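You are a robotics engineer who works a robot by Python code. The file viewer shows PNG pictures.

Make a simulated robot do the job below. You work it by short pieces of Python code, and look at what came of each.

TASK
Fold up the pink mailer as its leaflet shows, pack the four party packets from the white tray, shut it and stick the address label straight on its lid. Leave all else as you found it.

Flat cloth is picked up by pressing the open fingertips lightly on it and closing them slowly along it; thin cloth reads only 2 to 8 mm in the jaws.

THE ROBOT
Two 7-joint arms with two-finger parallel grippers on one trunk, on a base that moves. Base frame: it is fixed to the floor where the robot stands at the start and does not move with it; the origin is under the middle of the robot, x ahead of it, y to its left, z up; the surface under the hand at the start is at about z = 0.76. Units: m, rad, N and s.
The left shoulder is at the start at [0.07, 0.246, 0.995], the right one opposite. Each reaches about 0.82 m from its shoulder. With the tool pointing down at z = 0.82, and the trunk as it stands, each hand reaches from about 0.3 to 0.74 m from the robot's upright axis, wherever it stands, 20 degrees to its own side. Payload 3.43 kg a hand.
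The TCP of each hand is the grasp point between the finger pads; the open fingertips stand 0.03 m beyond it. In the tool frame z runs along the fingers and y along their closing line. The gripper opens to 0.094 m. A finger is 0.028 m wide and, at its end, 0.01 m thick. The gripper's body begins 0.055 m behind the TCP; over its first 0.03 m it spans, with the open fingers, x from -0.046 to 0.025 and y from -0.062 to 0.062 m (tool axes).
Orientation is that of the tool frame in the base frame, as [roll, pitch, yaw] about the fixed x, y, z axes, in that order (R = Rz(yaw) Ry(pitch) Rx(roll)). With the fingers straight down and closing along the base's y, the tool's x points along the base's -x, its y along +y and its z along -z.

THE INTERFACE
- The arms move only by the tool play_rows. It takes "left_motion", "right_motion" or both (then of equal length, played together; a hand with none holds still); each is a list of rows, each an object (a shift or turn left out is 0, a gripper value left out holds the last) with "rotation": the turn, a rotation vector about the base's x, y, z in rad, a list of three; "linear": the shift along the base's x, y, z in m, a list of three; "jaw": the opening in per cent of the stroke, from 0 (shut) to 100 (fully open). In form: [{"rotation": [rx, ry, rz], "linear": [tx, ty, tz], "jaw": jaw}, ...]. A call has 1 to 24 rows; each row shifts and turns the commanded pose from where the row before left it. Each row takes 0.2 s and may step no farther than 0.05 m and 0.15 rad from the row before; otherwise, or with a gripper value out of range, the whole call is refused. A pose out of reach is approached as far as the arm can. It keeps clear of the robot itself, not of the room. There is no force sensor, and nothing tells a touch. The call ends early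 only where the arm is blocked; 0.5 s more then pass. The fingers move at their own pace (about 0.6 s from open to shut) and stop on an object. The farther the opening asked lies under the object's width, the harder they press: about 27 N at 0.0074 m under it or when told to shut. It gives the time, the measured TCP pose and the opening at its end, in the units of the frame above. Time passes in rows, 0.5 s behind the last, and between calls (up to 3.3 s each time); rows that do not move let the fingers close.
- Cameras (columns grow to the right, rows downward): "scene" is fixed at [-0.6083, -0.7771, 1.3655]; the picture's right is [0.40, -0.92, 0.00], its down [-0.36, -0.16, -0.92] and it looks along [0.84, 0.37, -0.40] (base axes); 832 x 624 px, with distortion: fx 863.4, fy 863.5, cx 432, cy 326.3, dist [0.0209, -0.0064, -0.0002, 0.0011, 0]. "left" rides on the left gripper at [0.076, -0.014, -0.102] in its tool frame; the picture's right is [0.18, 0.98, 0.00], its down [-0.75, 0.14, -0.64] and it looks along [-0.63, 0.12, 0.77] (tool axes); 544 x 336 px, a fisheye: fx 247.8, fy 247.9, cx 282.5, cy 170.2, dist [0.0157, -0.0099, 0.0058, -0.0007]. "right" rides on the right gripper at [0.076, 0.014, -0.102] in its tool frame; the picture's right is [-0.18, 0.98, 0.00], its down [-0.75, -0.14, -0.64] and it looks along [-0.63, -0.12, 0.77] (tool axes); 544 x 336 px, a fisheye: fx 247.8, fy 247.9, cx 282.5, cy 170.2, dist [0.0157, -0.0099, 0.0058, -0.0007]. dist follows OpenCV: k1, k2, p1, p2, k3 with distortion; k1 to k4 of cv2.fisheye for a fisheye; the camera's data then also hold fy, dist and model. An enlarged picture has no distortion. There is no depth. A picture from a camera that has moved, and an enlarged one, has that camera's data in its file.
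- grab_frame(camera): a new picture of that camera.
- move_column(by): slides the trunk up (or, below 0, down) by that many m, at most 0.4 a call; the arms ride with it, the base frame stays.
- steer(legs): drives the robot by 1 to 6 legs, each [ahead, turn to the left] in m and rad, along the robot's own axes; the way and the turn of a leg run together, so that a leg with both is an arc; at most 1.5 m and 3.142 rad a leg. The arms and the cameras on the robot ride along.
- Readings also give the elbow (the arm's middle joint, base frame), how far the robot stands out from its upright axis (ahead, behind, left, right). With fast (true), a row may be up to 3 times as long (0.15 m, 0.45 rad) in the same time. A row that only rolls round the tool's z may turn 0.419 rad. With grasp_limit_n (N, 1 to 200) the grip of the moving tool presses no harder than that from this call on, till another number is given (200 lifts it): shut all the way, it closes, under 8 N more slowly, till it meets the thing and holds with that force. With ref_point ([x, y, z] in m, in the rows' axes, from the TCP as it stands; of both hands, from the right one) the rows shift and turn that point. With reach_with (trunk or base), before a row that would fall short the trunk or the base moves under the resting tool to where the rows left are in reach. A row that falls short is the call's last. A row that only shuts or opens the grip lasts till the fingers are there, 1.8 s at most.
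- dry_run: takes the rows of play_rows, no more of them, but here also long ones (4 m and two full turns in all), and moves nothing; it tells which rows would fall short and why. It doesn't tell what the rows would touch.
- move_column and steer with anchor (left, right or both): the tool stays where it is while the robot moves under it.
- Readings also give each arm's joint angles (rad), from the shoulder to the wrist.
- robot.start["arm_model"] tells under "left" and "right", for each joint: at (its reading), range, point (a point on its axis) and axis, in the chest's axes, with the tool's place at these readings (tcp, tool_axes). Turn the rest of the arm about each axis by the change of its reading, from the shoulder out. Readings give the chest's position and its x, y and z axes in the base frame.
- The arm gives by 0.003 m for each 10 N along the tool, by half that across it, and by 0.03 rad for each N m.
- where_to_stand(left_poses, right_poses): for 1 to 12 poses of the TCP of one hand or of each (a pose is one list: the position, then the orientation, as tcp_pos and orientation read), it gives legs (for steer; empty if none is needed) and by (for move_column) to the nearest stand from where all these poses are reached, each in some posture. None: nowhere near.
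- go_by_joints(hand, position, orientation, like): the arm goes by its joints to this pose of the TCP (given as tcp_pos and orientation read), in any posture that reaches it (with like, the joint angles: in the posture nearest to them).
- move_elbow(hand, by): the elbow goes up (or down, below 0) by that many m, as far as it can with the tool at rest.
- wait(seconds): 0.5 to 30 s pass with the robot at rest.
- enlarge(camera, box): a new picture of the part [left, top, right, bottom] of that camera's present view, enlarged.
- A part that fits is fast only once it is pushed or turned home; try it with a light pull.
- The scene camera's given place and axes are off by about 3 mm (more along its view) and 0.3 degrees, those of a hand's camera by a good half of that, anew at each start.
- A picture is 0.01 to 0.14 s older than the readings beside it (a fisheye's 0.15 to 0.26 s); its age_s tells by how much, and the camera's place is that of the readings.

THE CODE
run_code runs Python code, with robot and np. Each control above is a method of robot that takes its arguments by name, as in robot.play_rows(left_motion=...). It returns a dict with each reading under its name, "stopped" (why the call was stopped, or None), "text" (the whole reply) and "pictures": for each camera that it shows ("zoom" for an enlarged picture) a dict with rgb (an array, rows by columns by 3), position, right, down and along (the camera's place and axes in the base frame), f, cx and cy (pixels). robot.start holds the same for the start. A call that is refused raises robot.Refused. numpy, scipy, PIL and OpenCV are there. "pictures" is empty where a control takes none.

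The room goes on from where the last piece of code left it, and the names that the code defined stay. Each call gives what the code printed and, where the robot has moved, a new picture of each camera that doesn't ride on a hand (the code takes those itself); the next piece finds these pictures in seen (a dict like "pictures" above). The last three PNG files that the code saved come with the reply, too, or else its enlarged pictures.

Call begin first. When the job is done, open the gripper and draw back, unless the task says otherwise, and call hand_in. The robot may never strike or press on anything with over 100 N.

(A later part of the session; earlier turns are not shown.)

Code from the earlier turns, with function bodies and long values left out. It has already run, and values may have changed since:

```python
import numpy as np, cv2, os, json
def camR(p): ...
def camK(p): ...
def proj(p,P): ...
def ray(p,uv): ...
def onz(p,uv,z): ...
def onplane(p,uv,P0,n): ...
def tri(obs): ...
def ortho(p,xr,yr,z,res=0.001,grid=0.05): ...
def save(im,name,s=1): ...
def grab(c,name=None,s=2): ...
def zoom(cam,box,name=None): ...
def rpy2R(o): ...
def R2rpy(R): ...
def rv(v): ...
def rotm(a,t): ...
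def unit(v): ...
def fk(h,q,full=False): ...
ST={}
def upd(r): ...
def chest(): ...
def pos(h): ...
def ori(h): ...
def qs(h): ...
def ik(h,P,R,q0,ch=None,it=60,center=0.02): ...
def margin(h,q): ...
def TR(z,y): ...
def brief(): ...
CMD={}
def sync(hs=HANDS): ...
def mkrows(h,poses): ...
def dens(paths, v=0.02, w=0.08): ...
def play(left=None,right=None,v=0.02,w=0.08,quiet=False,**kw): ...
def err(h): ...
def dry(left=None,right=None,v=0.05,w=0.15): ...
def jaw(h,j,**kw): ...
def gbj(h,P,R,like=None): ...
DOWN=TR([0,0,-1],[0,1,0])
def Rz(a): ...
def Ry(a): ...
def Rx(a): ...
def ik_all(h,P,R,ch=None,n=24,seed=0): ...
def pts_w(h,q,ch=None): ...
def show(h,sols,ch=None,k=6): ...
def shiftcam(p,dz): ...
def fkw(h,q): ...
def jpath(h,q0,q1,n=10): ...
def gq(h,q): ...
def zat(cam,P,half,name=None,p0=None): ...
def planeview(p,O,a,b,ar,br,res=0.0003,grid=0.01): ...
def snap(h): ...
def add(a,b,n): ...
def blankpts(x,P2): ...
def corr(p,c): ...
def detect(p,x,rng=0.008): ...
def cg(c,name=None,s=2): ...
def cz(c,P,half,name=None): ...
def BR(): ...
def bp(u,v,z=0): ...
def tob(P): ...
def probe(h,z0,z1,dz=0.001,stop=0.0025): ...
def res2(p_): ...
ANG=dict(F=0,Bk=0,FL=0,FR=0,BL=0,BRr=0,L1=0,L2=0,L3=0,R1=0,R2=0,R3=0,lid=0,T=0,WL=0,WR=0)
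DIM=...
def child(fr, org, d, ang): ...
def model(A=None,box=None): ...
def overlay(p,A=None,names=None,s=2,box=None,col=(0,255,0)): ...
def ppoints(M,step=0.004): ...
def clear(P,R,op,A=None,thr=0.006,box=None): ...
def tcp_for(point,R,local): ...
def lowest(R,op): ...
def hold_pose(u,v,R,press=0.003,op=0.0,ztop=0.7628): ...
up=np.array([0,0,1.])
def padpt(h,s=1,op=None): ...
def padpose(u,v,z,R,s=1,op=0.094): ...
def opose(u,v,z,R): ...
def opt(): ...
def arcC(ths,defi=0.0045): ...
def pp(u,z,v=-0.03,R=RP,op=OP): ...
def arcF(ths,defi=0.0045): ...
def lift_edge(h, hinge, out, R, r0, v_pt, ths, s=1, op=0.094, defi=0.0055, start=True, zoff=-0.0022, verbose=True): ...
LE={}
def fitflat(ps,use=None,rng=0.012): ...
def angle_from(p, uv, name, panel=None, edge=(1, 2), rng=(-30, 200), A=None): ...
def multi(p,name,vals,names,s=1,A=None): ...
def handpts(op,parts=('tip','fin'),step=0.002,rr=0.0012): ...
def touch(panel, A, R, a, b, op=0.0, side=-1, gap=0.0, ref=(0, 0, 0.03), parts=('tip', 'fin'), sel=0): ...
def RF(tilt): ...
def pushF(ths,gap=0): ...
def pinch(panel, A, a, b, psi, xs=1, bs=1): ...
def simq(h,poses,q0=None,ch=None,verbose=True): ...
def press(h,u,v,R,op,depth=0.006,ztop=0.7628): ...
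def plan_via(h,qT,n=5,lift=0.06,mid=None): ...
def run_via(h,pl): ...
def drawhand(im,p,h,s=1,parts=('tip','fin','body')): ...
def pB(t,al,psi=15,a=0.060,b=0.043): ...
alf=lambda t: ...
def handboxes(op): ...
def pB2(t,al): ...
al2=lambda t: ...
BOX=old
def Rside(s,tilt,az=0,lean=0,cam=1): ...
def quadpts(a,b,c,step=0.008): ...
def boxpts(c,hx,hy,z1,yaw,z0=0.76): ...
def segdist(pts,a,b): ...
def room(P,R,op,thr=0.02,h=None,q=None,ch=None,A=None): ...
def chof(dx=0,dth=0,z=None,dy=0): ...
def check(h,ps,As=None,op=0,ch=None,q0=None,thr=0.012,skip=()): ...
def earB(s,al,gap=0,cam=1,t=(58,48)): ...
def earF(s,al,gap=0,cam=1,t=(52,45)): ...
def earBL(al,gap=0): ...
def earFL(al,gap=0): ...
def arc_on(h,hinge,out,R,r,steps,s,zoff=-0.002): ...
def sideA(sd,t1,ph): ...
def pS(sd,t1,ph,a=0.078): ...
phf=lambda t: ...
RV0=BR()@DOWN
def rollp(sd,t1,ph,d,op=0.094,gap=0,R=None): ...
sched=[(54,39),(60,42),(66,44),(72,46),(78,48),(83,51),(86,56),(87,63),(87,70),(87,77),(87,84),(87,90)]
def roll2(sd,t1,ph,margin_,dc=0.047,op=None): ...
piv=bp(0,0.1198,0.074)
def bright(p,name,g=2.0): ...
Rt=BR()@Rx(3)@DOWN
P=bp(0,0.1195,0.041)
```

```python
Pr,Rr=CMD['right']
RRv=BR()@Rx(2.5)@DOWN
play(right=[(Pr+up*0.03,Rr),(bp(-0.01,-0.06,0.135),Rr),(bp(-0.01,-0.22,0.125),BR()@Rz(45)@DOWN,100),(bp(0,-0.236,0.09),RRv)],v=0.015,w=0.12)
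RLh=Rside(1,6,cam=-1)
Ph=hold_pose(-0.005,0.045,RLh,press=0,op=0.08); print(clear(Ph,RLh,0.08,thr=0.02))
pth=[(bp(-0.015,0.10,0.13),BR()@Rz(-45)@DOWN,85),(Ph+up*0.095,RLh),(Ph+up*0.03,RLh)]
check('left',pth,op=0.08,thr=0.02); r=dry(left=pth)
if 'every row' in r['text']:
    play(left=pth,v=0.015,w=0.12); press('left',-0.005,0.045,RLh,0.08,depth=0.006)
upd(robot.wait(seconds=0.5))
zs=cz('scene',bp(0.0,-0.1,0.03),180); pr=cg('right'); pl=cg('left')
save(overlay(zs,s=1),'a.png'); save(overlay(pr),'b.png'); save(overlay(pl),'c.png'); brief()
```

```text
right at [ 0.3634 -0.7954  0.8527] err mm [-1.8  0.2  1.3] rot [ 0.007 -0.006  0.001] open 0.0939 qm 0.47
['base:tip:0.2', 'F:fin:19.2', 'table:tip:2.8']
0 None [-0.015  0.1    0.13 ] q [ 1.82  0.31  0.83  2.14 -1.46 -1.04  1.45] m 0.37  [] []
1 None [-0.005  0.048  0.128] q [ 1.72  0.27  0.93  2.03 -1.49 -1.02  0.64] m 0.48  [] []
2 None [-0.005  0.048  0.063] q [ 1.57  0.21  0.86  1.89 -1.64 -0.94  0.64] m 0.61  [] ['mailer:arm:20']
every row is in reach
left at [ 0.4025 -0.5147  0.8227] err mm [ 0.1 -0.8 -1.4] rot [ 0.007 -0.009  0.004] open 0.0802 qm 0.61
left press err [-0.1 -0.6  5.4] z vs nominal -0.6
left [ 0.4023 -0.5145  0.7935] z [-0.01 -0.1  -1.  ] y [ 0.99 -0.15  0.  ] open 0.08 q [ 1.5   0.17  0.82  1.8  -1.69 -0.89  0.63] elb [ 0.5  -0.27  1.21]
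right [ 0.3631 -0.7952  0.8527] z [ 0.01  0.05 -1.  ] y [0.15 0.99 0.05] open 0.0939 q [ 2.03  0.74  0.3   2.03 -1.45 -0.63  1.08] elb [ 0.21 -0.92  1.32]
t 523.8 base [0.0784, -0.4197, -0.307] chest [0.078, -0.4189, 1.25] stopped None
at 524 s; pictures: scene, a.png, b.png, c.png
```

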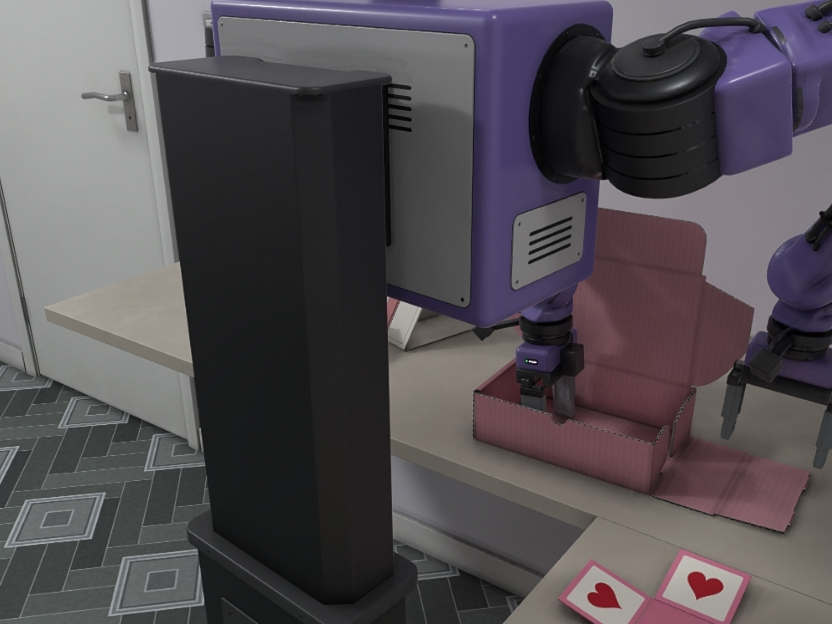

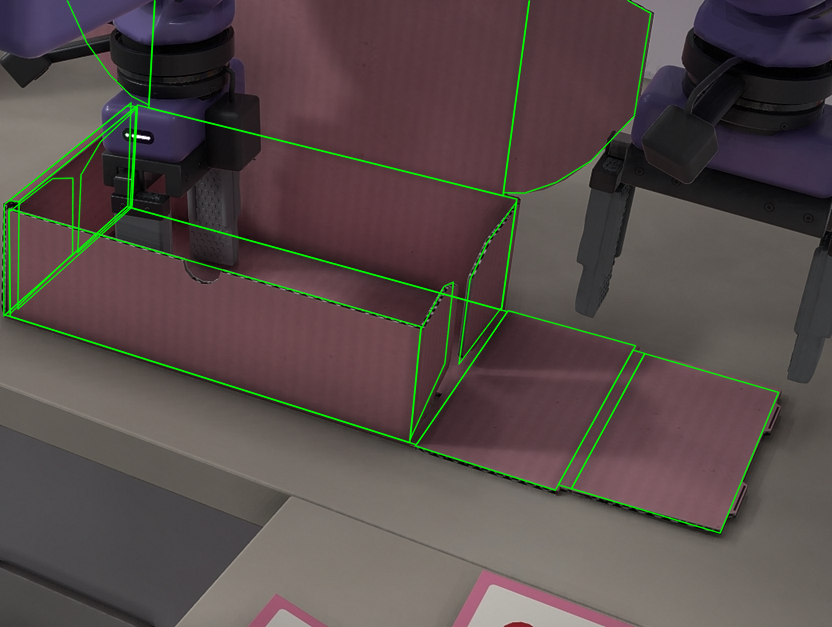

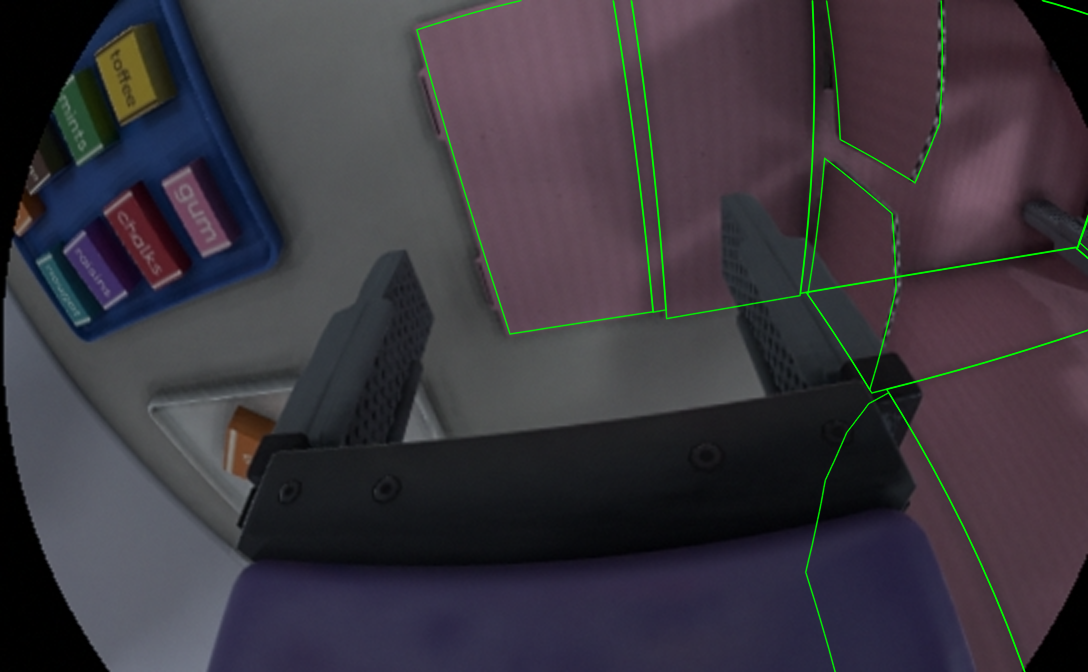

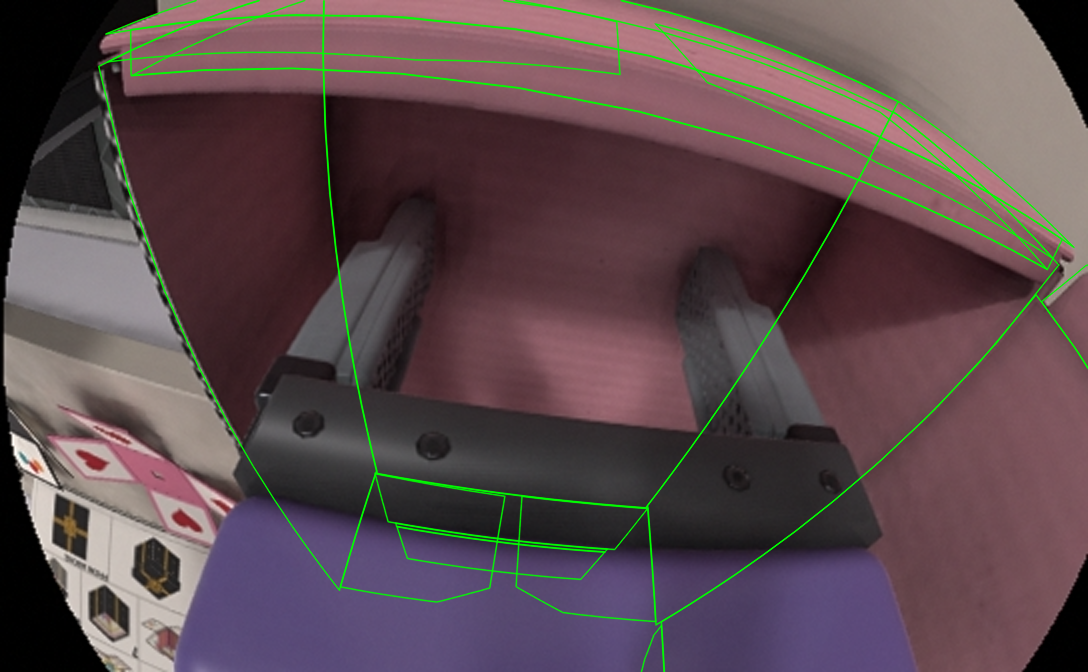

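```python
Pe=tcp_for(bp(0,-0.284,0.01),RRv,[0,-0.047,0.03])
play(right=[(Pe,RRv)],v=0.01)
hgR=bp(0,-DIM['L']-0.0757,0); outR=-BR()[:,1]
ok=lift_edge('right',hgR,outR,RRv,0.0745,None,[3,6,9,12,15,18,21,25],s=-1,defi=0.0048)
A=dict(R2=12,R3=12)
save(overlay(cz('scene',bp(0.0,-0.2,0.02),100),A,s=1),'b.png'); save(overlay(cg('right'),A),'c.png')
```

```text
right at [ 0.3636 -0.7988  0.8048] err mm [-1.2 -0.8  1.4] rot [ 0.004 -0.006  0.001] open 0.0939 qm 0.6
 push 0.0765 [ 0.0767 -0.0015] 0.094
 push 0.0745 [ 0.0767 -0.0006] 0.094
 push 0.0725 [ 0.0764 -0.0007] 0.094
 push 0.0705 [ 0.0762 -0.0007] 0.094
 th 3 [0.0746 0.0012] radial err 3.1
 th 6 [0.0755 0.0065] radial err 4.5
 th 9 [0.074  0.0101] radial err 3.4
 th 12 [0.0751 0.0135] radial err 5.0
 th 15 [0.0737 0.0171] radial err 4.4
 th 18 [0.073  0.0221] radial err 5.1
 th 21 [0.0703 0.0244] radial err 3.2
 th 25 [0.0681 0.0291] radial err 2.9
at 535 s; pictures: scene, b.png, c.png
```

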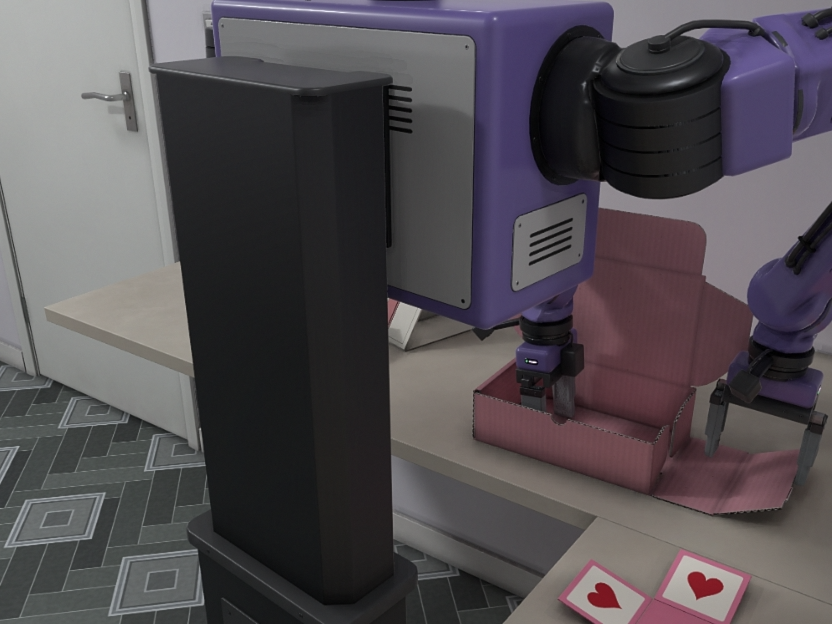

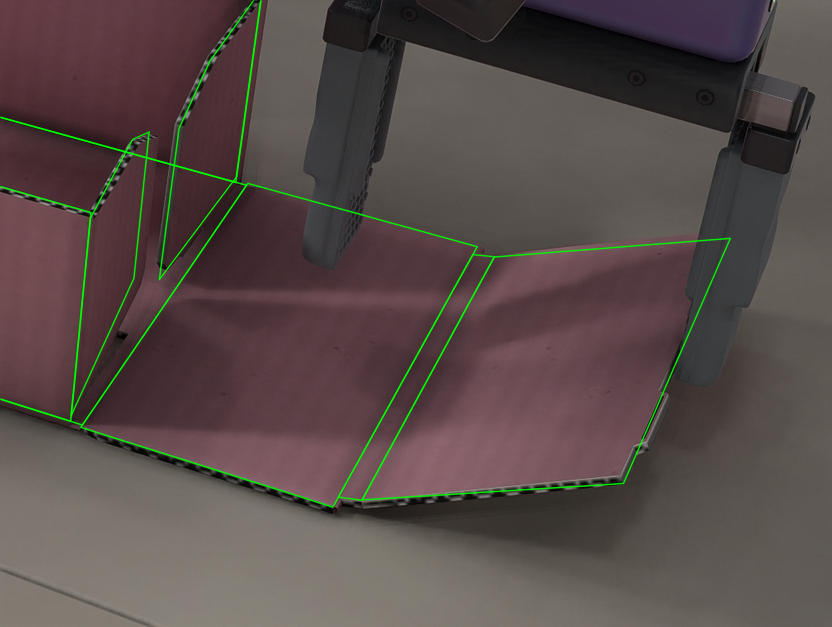

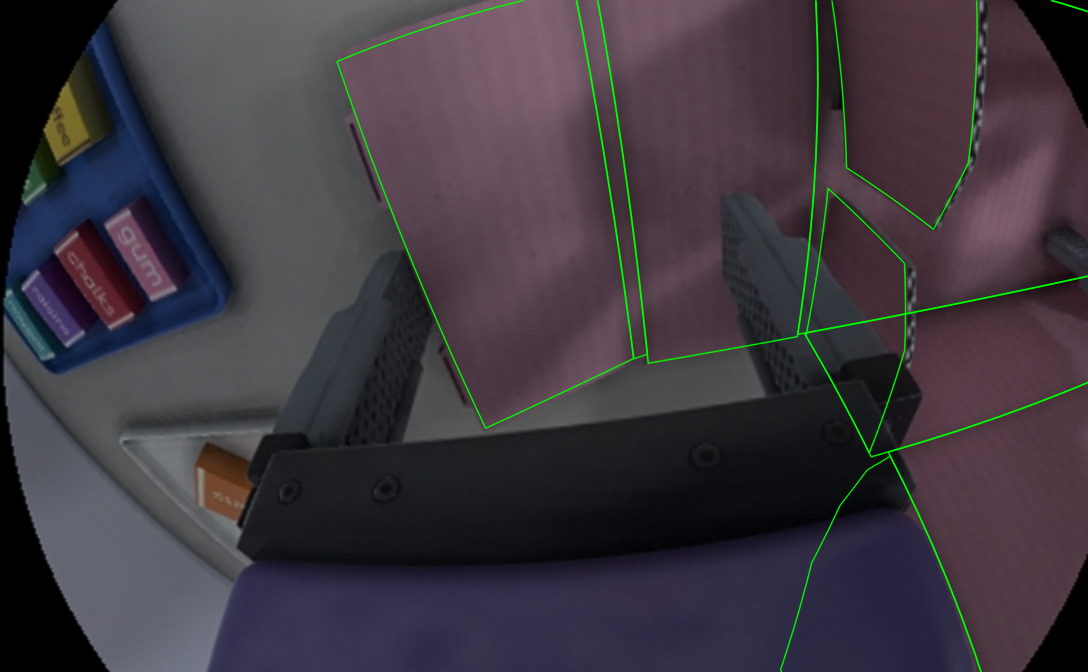

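```python
for th,df in [(30,0.0058),(35,0.006),(40,0.0063),(45,0.0066),(50,0.0068),(56,0.007)]:
    if not lift_edge('right',hgR,outR,RRv,0.0745,None,[th],s=-1,defi=df,start=False): break
arc_on('right',hgR,outR,RRv,LE['r'],[(61,0.084,0.0058),(66,0.074,0.0058),(71,0.064,0.0058),(76,0.054,0.0058),(81,0.044,0.0058),(86,0.036,0.0058),(92,0.036,0.0058),(98,0.036,0.0058)],-1)
A=sideA('R',6,92)
save(overlay(cz('scene',bp(0.0,-0.17,0.04),100),A,s=1),'b.png'); save(overlay(cg('right'),A),'c.png')
```

```text
th 30 [0.0655 0.0347] radial err 4.0
 th 35 [0.0629 0.0423] radial err 6.1
 th 40 [0.0571 0.0456] radial err 3.6
 th 45 [0.0516 0.0489] radial err 2.0
 th 50 [0.0476 0.0527] radial err 2.2
 th 56 [0.0422 0.0559] radial err 1.4
 th 61 [0.0366 0.0614] radial err 2.1 0.0848
 th 66 [0.0305 0.0639] radial err 1.7 0.0747
 th 71 [0.0256 0.0659] radial err 1.7 0.0641
 th 76 [0.019  0.0676] radial err 1.4 0.0545
 th 81 [0.0138 0.0683] radial err 0.9 0.0445
 th 86 [0.0076 0.0688] radial err 0.7 0.036
 th 92 [0.0003 0.069 ] radial err 0.6 0.0357
 th 98 [-0.0075  0.0683] radial err 0.4 0.0357
at 549 s; pictures: scene, b.png, c.png
```

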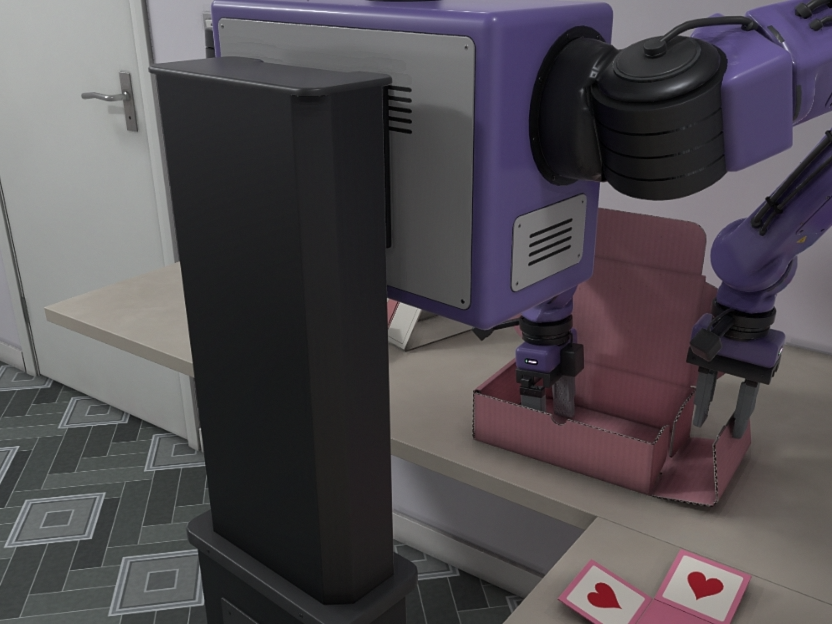

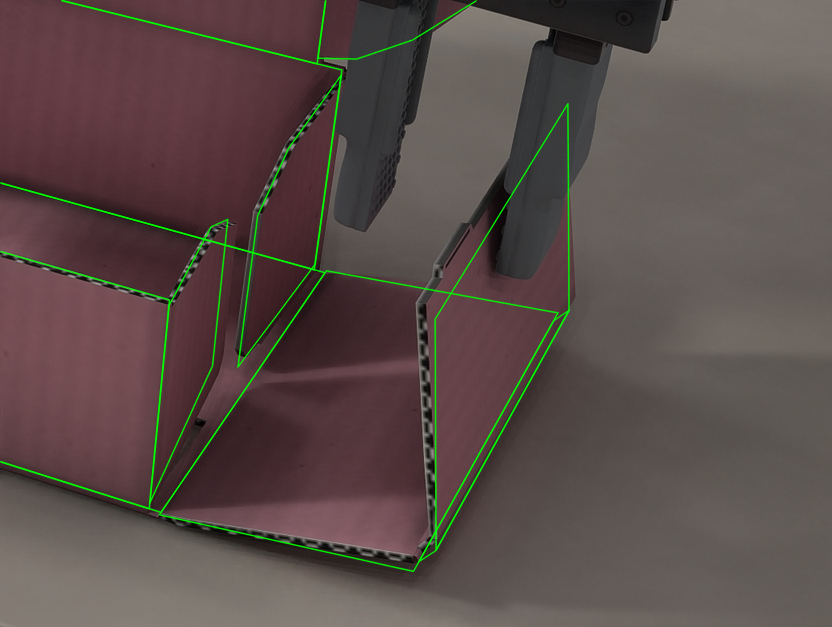

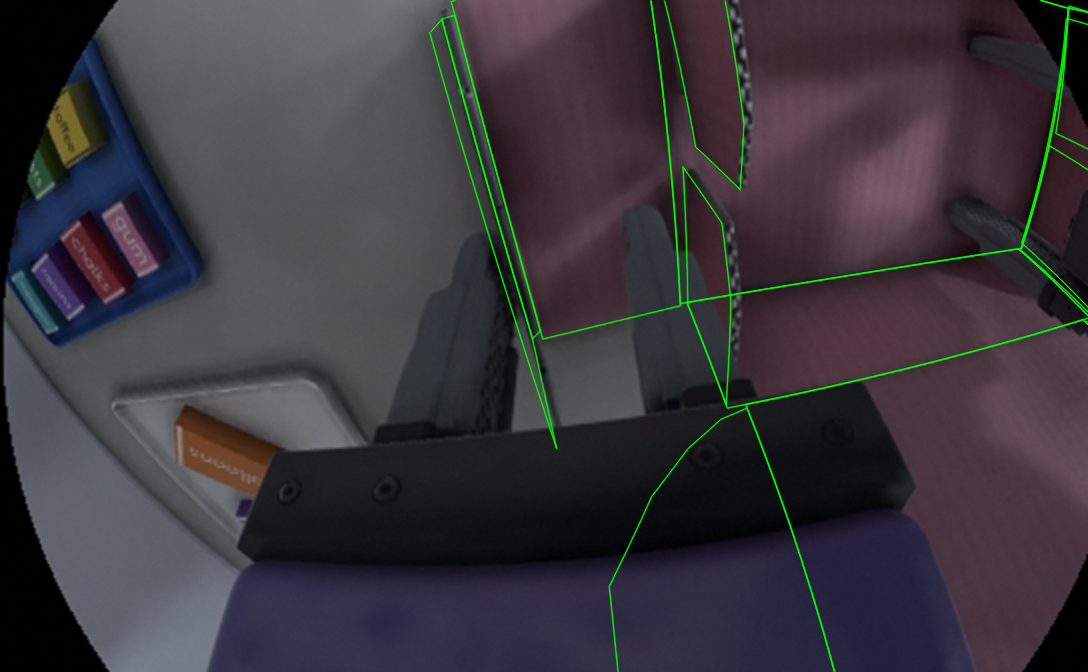

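```python
BOX['c']=bp(0,0.0008,0)
p0=pS('R',8.5,91.5); print(tob(p0[0]),p0[1],tob(pos('right')))
yv=p0[1][:,1]
play(right=[(p0[0]+yv*0.016-p0[1][:,2]*0.004,p0[1]),(p0[0]+yv*0.010,p0[1],24),(p0[0]+yv*0.004,p0[1],12),(p0[0],p0[1],0)],v=0.003)
jaw('right',0)
ts=list(range(12,86,5))+[86,88,90]
phf=lambda t: float(np.interp(t,[8.5,88],[91.5,16]))
ps=[pS('R',t,phf(t)) for t in ts]
check('right',ps[3::4],[sideA('R',t,phf(t)) for t in ts[3::4]],op=0.003,skip=('R3',)); r=dry(right=ps)
if 'every row' in r['text']:
    play(right=ps[:9],v=0.005)
    A=sideA('R',52,phf(52)); save(overlay(cz('scene',bp(0.0,-0.15,0.06),110),A,s=1),'a.png')
    play(right=ps[9:],v=0.005); err('left')
    A=sideA('R',90,16); save(overlay(cz('scene',bp(0.0,-0.12,0.06),110),A,s=1),'b.png')
```

```text
[-0.     -0.1848  0.0928] [[-0.9889  0.146  -0.0257]
 [ 0.1483  0.9739 -0.1717]
 [ 0.     -0.1736 -0.9848]] [-0.0011 -0.1754  0.0991]
right at [ 0.3717 -0.7456  0.8548] err mm [-1.2 -1.4  0.6] rot [-0.003 -0.009 -0.005] open 0.0019 qm 0.44
right open 0.0019 None
0 {'R1': 27, 'R2': 36.965408805031444, 'R3': 36.965408805031444} [ 0.    -0.175  0.115] q [ 2.05  0.37  0.41  2.11 -1.44 -0.84  1.58] m 0.41  [] []
1 {'R1': 47, 'R2': 27.468553459119498, 'R3': 27.468553459119498} [-0.    -0.158  0.136] q [ 2.1   0.33  0.45  2.14 -1.36 -0.88  1.6 ] m 0.38  [] []
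2 {'R1': 67, 'R2': 17.971698113207548, 'R3': 17.971698113207548} [-0.    -0.134  0.149] q [ 2.12  0.27  0.51  2.14 -1.28 -0.93  1.64] m 0.37  [] []
3 {'R1': 86, 'R2': 8.949685534591197, 'R3': 8.949685534591197} [ 0.    -0.109  0.154] q [ 2.12  0.2   0.57  2.12 -1.22 -0.96  1.69] m 0.39  [] []
every row is in reach
right at [ 0.3755 -0.714   0.9019] err mm [-2.2 -1.8  0.9] rot [-0.008 -0.004 -0.006] open 0.0022 qm 0.37
right at [ 0.3859 -0.6617  0.9178] err mm [ 0.5 -0.9  2.6] rot [-0.002 -0.006 -0.002] open 0.0022 qm 0.4
left at [ 0.4021 -0.5142  0.7935] err mm [-0.3 -0.3  5.4] rot [0.003 0.    0.005] open 0.08 qm 0.58
at 559 s; pictures: scene, a.png, b.png
```

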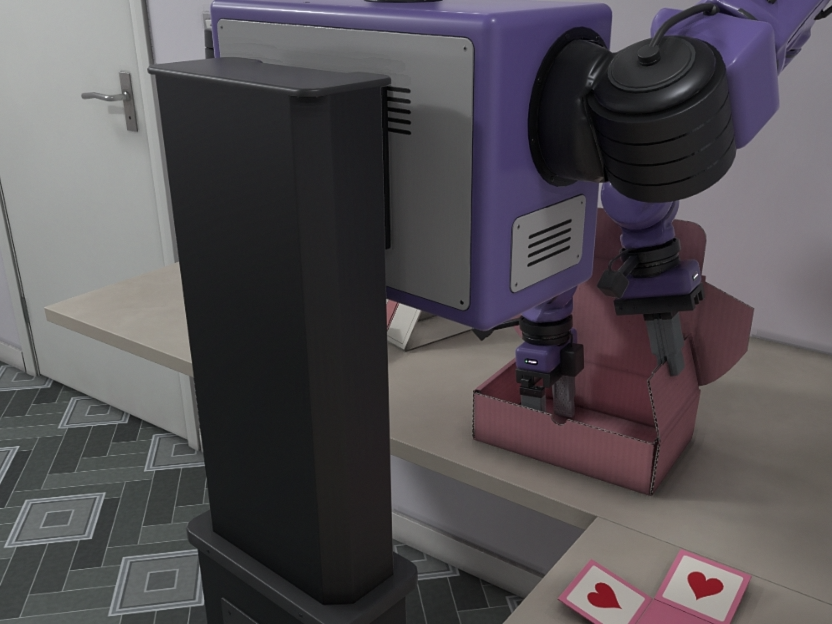

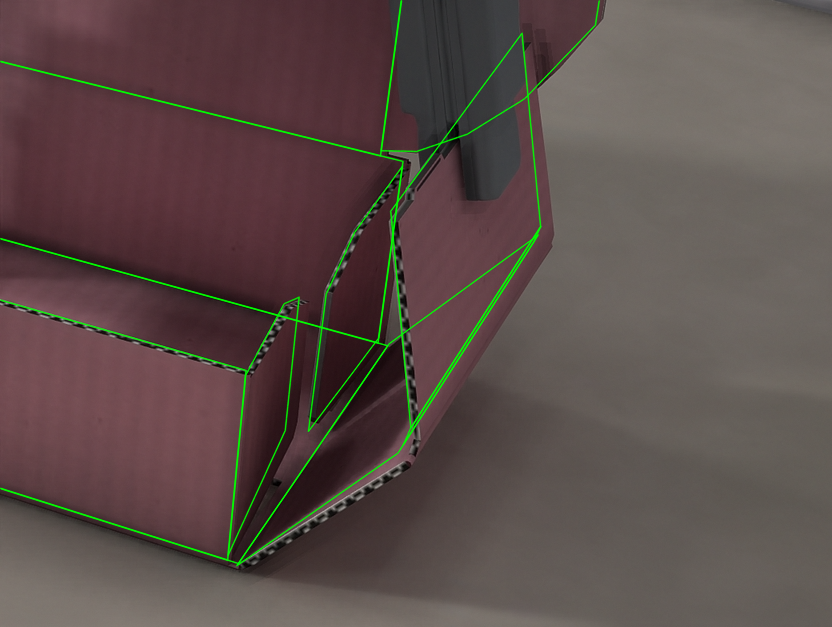

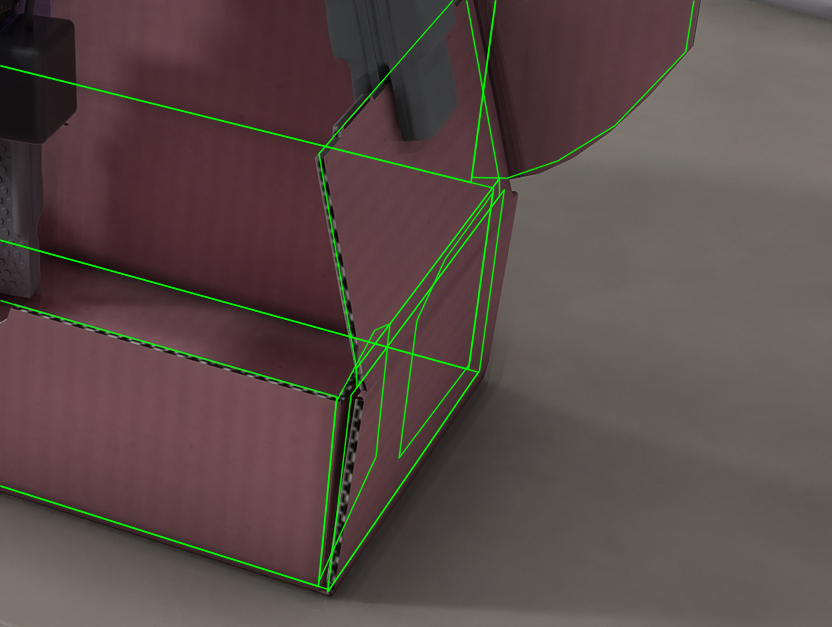

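```python
play(right=[(pS('R',91.5,15)[0]+up*0.002,pS('R',91.5,15)[1])],v=0.003)
BOX['c']=bp(0,-0.0008,0)
play(right=[pS('R',t,float(np.interp(t,[56,88],[40,18]))) for t in (85,80,75,70,65,60,56)],v=0.005)
jaw('right',45); Pc,Rc=CMD['right']; play(right=[(Pc+up*0.045,Rc)],v=0.01); upd(robot.wait(seconds=1))
ANG.update(sideA('R',54,39))
save(overlay(cz('scene',bp(0.0,-0.15,0.06),110),s=1),'a.png')
RV0=BR()@DOWN
ps=[rollp('R',a,b,0.052) for a,b in sched]; p0=rollp('R',54,39,0.052,gap=0.009)
check('right',[p0]+ps[::3],[sideA('R',54,39)]+[sideA('R',*x) for x in sched[::3]],op=0.094,thr=0.02)
Pc,Rc=CMD['right']
app=[(Pc+up*0.005,RV0,100),(np.r_[p0[0][:2],Pc[2]+0.005],RV0),p0]
r=dry(right=app+ps); save(overlay(cg('right')),'b.png')
```

```text
right at [ 0.3849 -0.6582  0.9186] err mm [-0.9  0.   1.6] rot [-0.002 -0.005 -0.005] open 0.0022 qm 0.41
right at [ 0.3754 -0.7177  0.9072] err mm [-1.5 -0.4  1.9] rot [-0.003 -0.009 -0.006] open 0.0019 qm 0.34
right open 0.0419 None
right at [ 0.376  -0.7164  0.9501] err mm [-0.9  0.9 -0.2] rot [ 0.005 -0.011 -0.004] open 0.0419 qm 0.27
0 {'R1': 54, 'R2': 19.5, 'R3': 19.5} [-0.    -0.233  0.148] q [ 2.22  0.78  0.31  2.15 -1.33 -0.81  1.11] m 0.37  ['R3:tip:8.9'] []
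1 {'R1': 54, 'R2': 19.5, 'R3': 19.5} [-0.    -0.224  0.147] q [ 2.2   0.76  0.32  2.15 -1.34 -0.81  1.14] m 0.36  ['R3:tip:-0.1'] []
2 {'R1': 72, 'R2': 23.0, 'R3': 23.0} [ 0.    -0.178  0.154] q [ 2.17  0.63  0.41  2.18 -1.34 -0.8   1.3 ] m 0.33  ['R3:tip:-0.3'] []
3 {'R1': 86, 'R2': 28.0, 'R3': 28.0} [-0.    -0.139  0.143] q [ 2.1   0.51  0.48  2.17 -1.37 -0.78  1.43] m 0.35  ['R3:tip:-0.6'] []
4 {'R1': 87, 'R2': 38.5, 'R3': 38.5} [-0.    -0.126  0.124] q [ 2.03  0.45  0.5   2.13 -1.42 -0.75  1.5 ] m 0.39  ['R3:tip:0.0'] []
every row is in reach
at 567 s; pictures: scene, a.png, b.png
```

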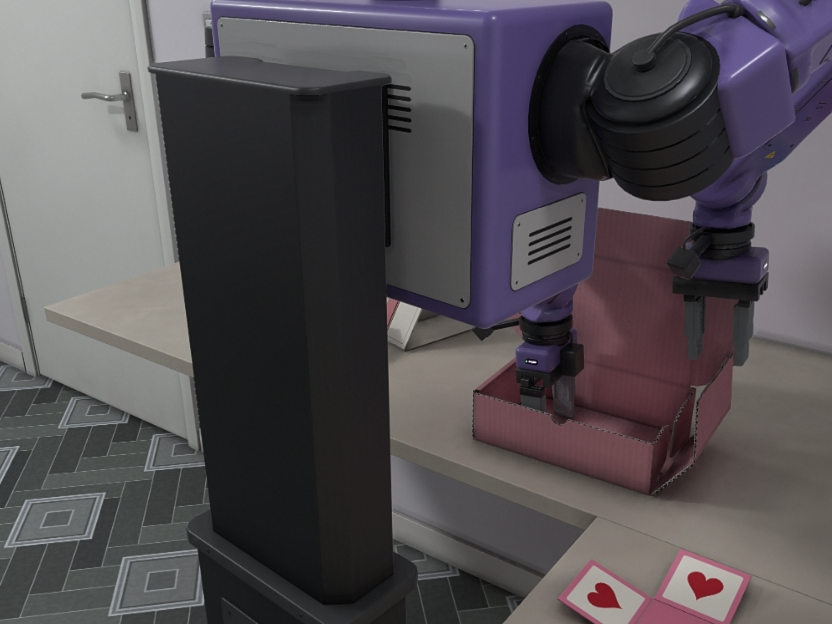

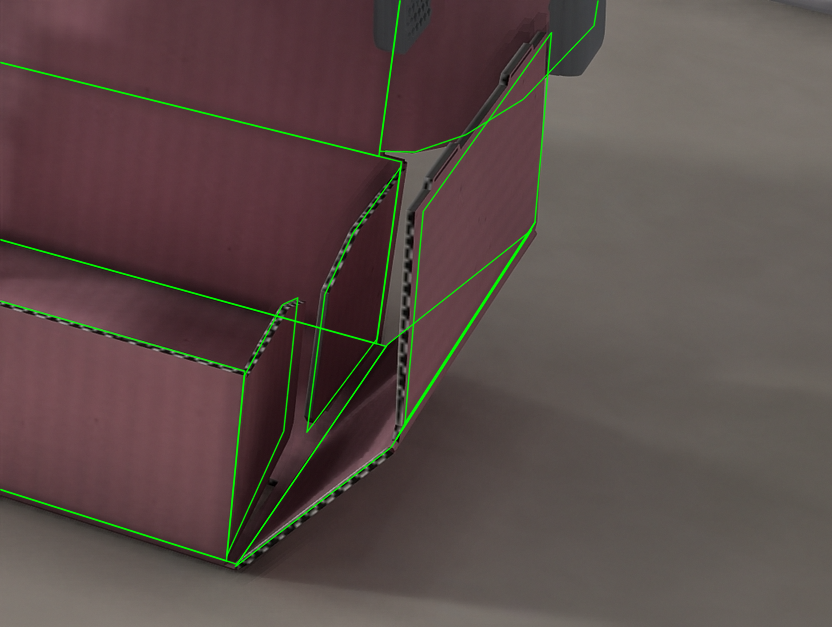

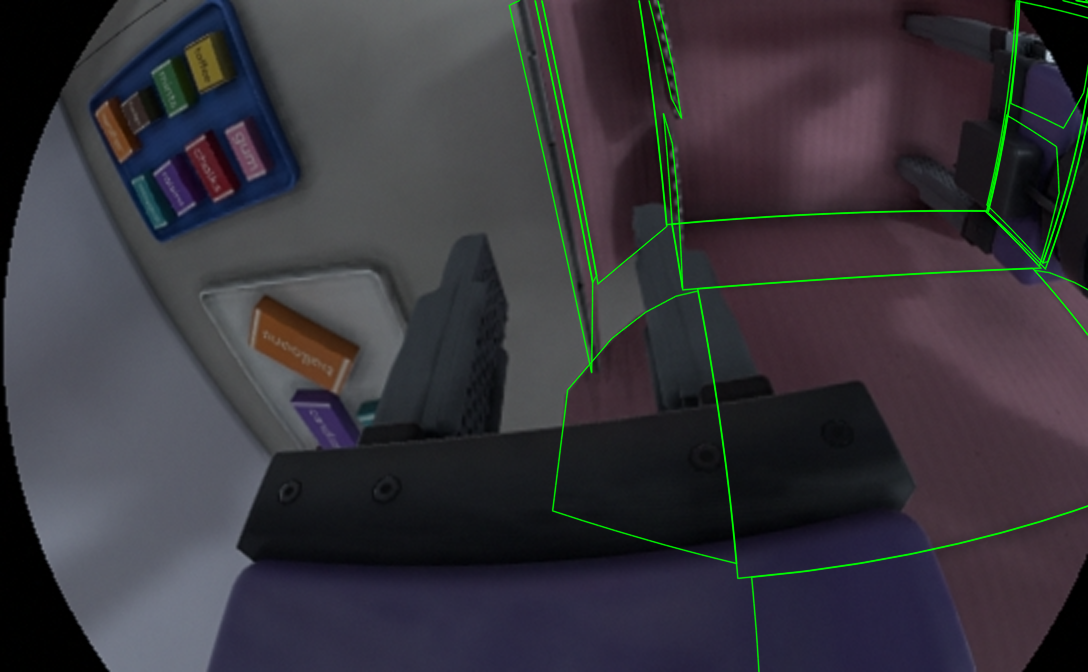

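```python
play(right=app,v=0.015)
play(right=ps[:7],v=0.005)
save(overlay(cz('scene',bp(0.0,-0.11,0.06),110),sideA('R',86,56),s=1),'a.png')
play(right=ps[7:],v=0.005); upd(robot.wait(seconds=0.5))
A=sideA('R',87,90); save(overlay(cz('scene',bp(0.0,-0.1,0.06),110),A,s=1),'b.png'); save(overlay(cg('right'),A),'c.png')
```

```text
right at [ 0.3646 -0.7928  0.9094] err mm [-1.  -0.1  0.4] rot [ 0.007 -0.009  0.001] open 0.0939 qm 0.36
right at [ 0.3799 -0.7017  0.9065] err mm [ 0.4 -1.5  1.7] rot [ 0.007 -0.009 -0.001] open 0.0938 qm 0.34
right at [ 0.3817 -0.6836  0.8751] err mm [-0.2  0.4  2.2] rot [ 0.008 -0.004  0.   ] open 0.0939 qm 0.41
at 578 s; pictures: scene, a.png, b.png, c.png
```

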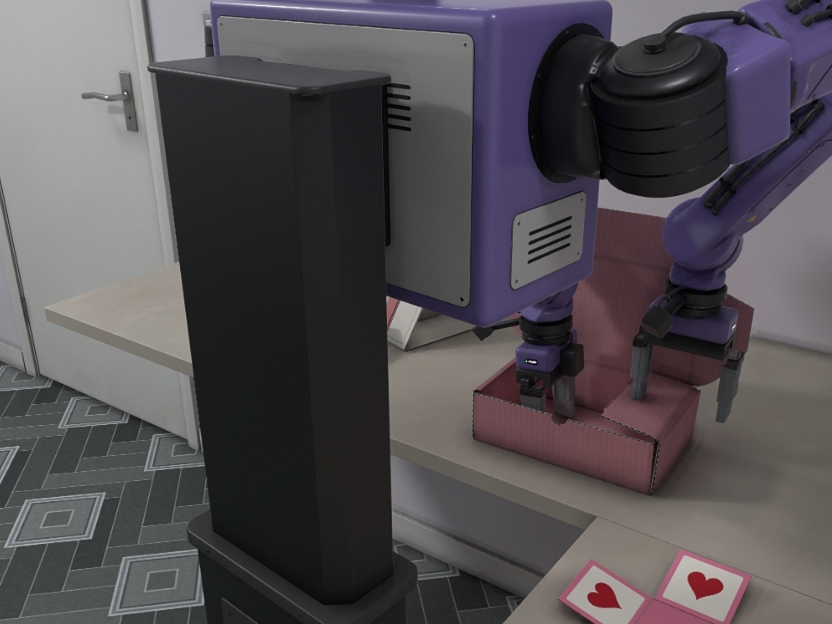

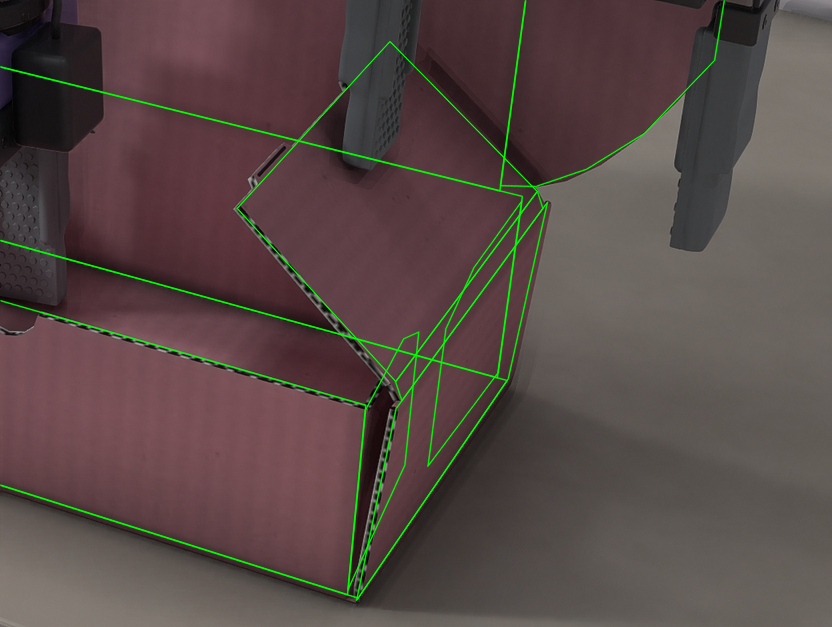

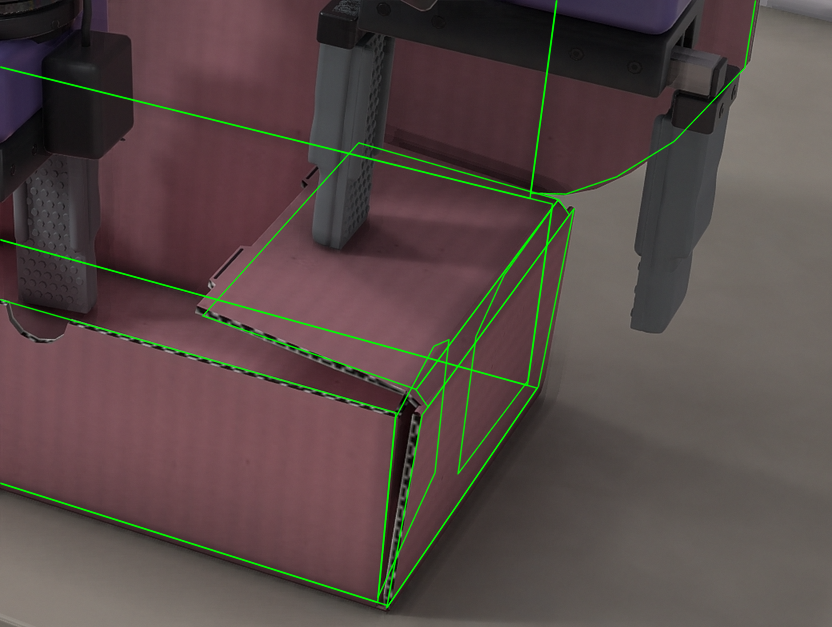

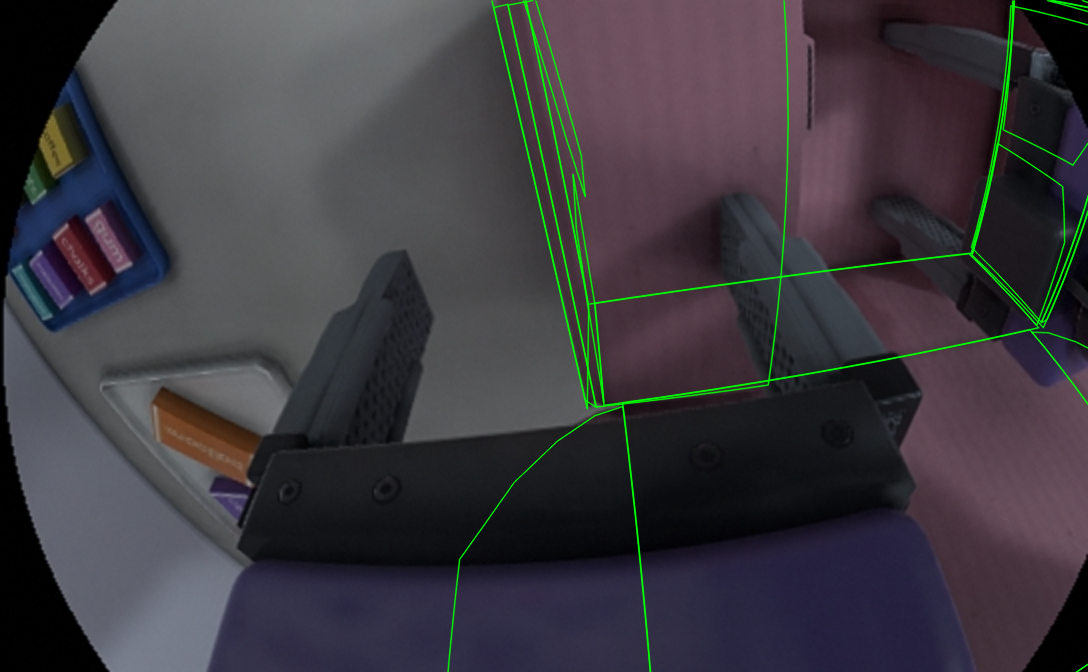

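```python
for op in (0.087,0.080,0.073,0.066):
    play(right=[roll2('R',88,90,0,op=op)],quiet=True)
ps=[roll2('R',88.5,ph,m) for ph,m in [(96,0.012),(102,0.009),(108,0.007),(114,0.006),(120,0.006),(126,0.006),(131,0.005),(136,0.005)]]
for p in ps: play(right=[p],v=0.004,quiet=True)
err('right'); upd(robot.wait(seconds=0.5))
A=sideA('R',88.5,136); save(overlay(cg('right'),A),'a.png')
ps=[roll2('R',89,ph,m,dc=dc) for ph,m,dc in [(141,0.005,0.048),(146,0.004,0.049),(151,0.003,0.050),(156,0.0025,0.051),(161,0.002,0.052)]]
for p in ps:
    play(right=[p],v=0.004,quiet=True); print(tob(p[0]),round(p[2]*0.94,1),tob(pos('right')),ST['right_opening'])
upd(robot.wait(seconds=0.5))
A=sideA('R',89,161); save(overlay(cz('scene',bp(0.0,-0.1,0.05),90),A,s=1),'b.png'); save(overlay(cg('right'),A),'c.png')
```

```text
right at [ 0.3838 -0.6682  0.835 ] err mm [-0.5 -0.   1.2] rot [ 0.009 -0.009  0.   ] open 0.0444 qm 0.49
[ 0.     -0.1081  0.0682] 42.4 [ 0.0007 -0.1067  0.0701] 0.0432
[-0.     -0.1089  0.0645] 38.8 [-0.0002 -0.1082  0.0668] 0.0392
[-0.     -0.1099  0.061 ] 34.7 [-0.0001 -0.1086  0.0633] 0.0349
[-0.     -0.1113  0.0579] 31.0 [ 0.0004 -0.1107  0.0595] 0.0313
[-0.     -0.1128  0.055 ] 27.0 [-0.0007 -0.1128  0.0585] 0.0268
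at 595 s; pictures: scene, a.png, b.png, c.png
```

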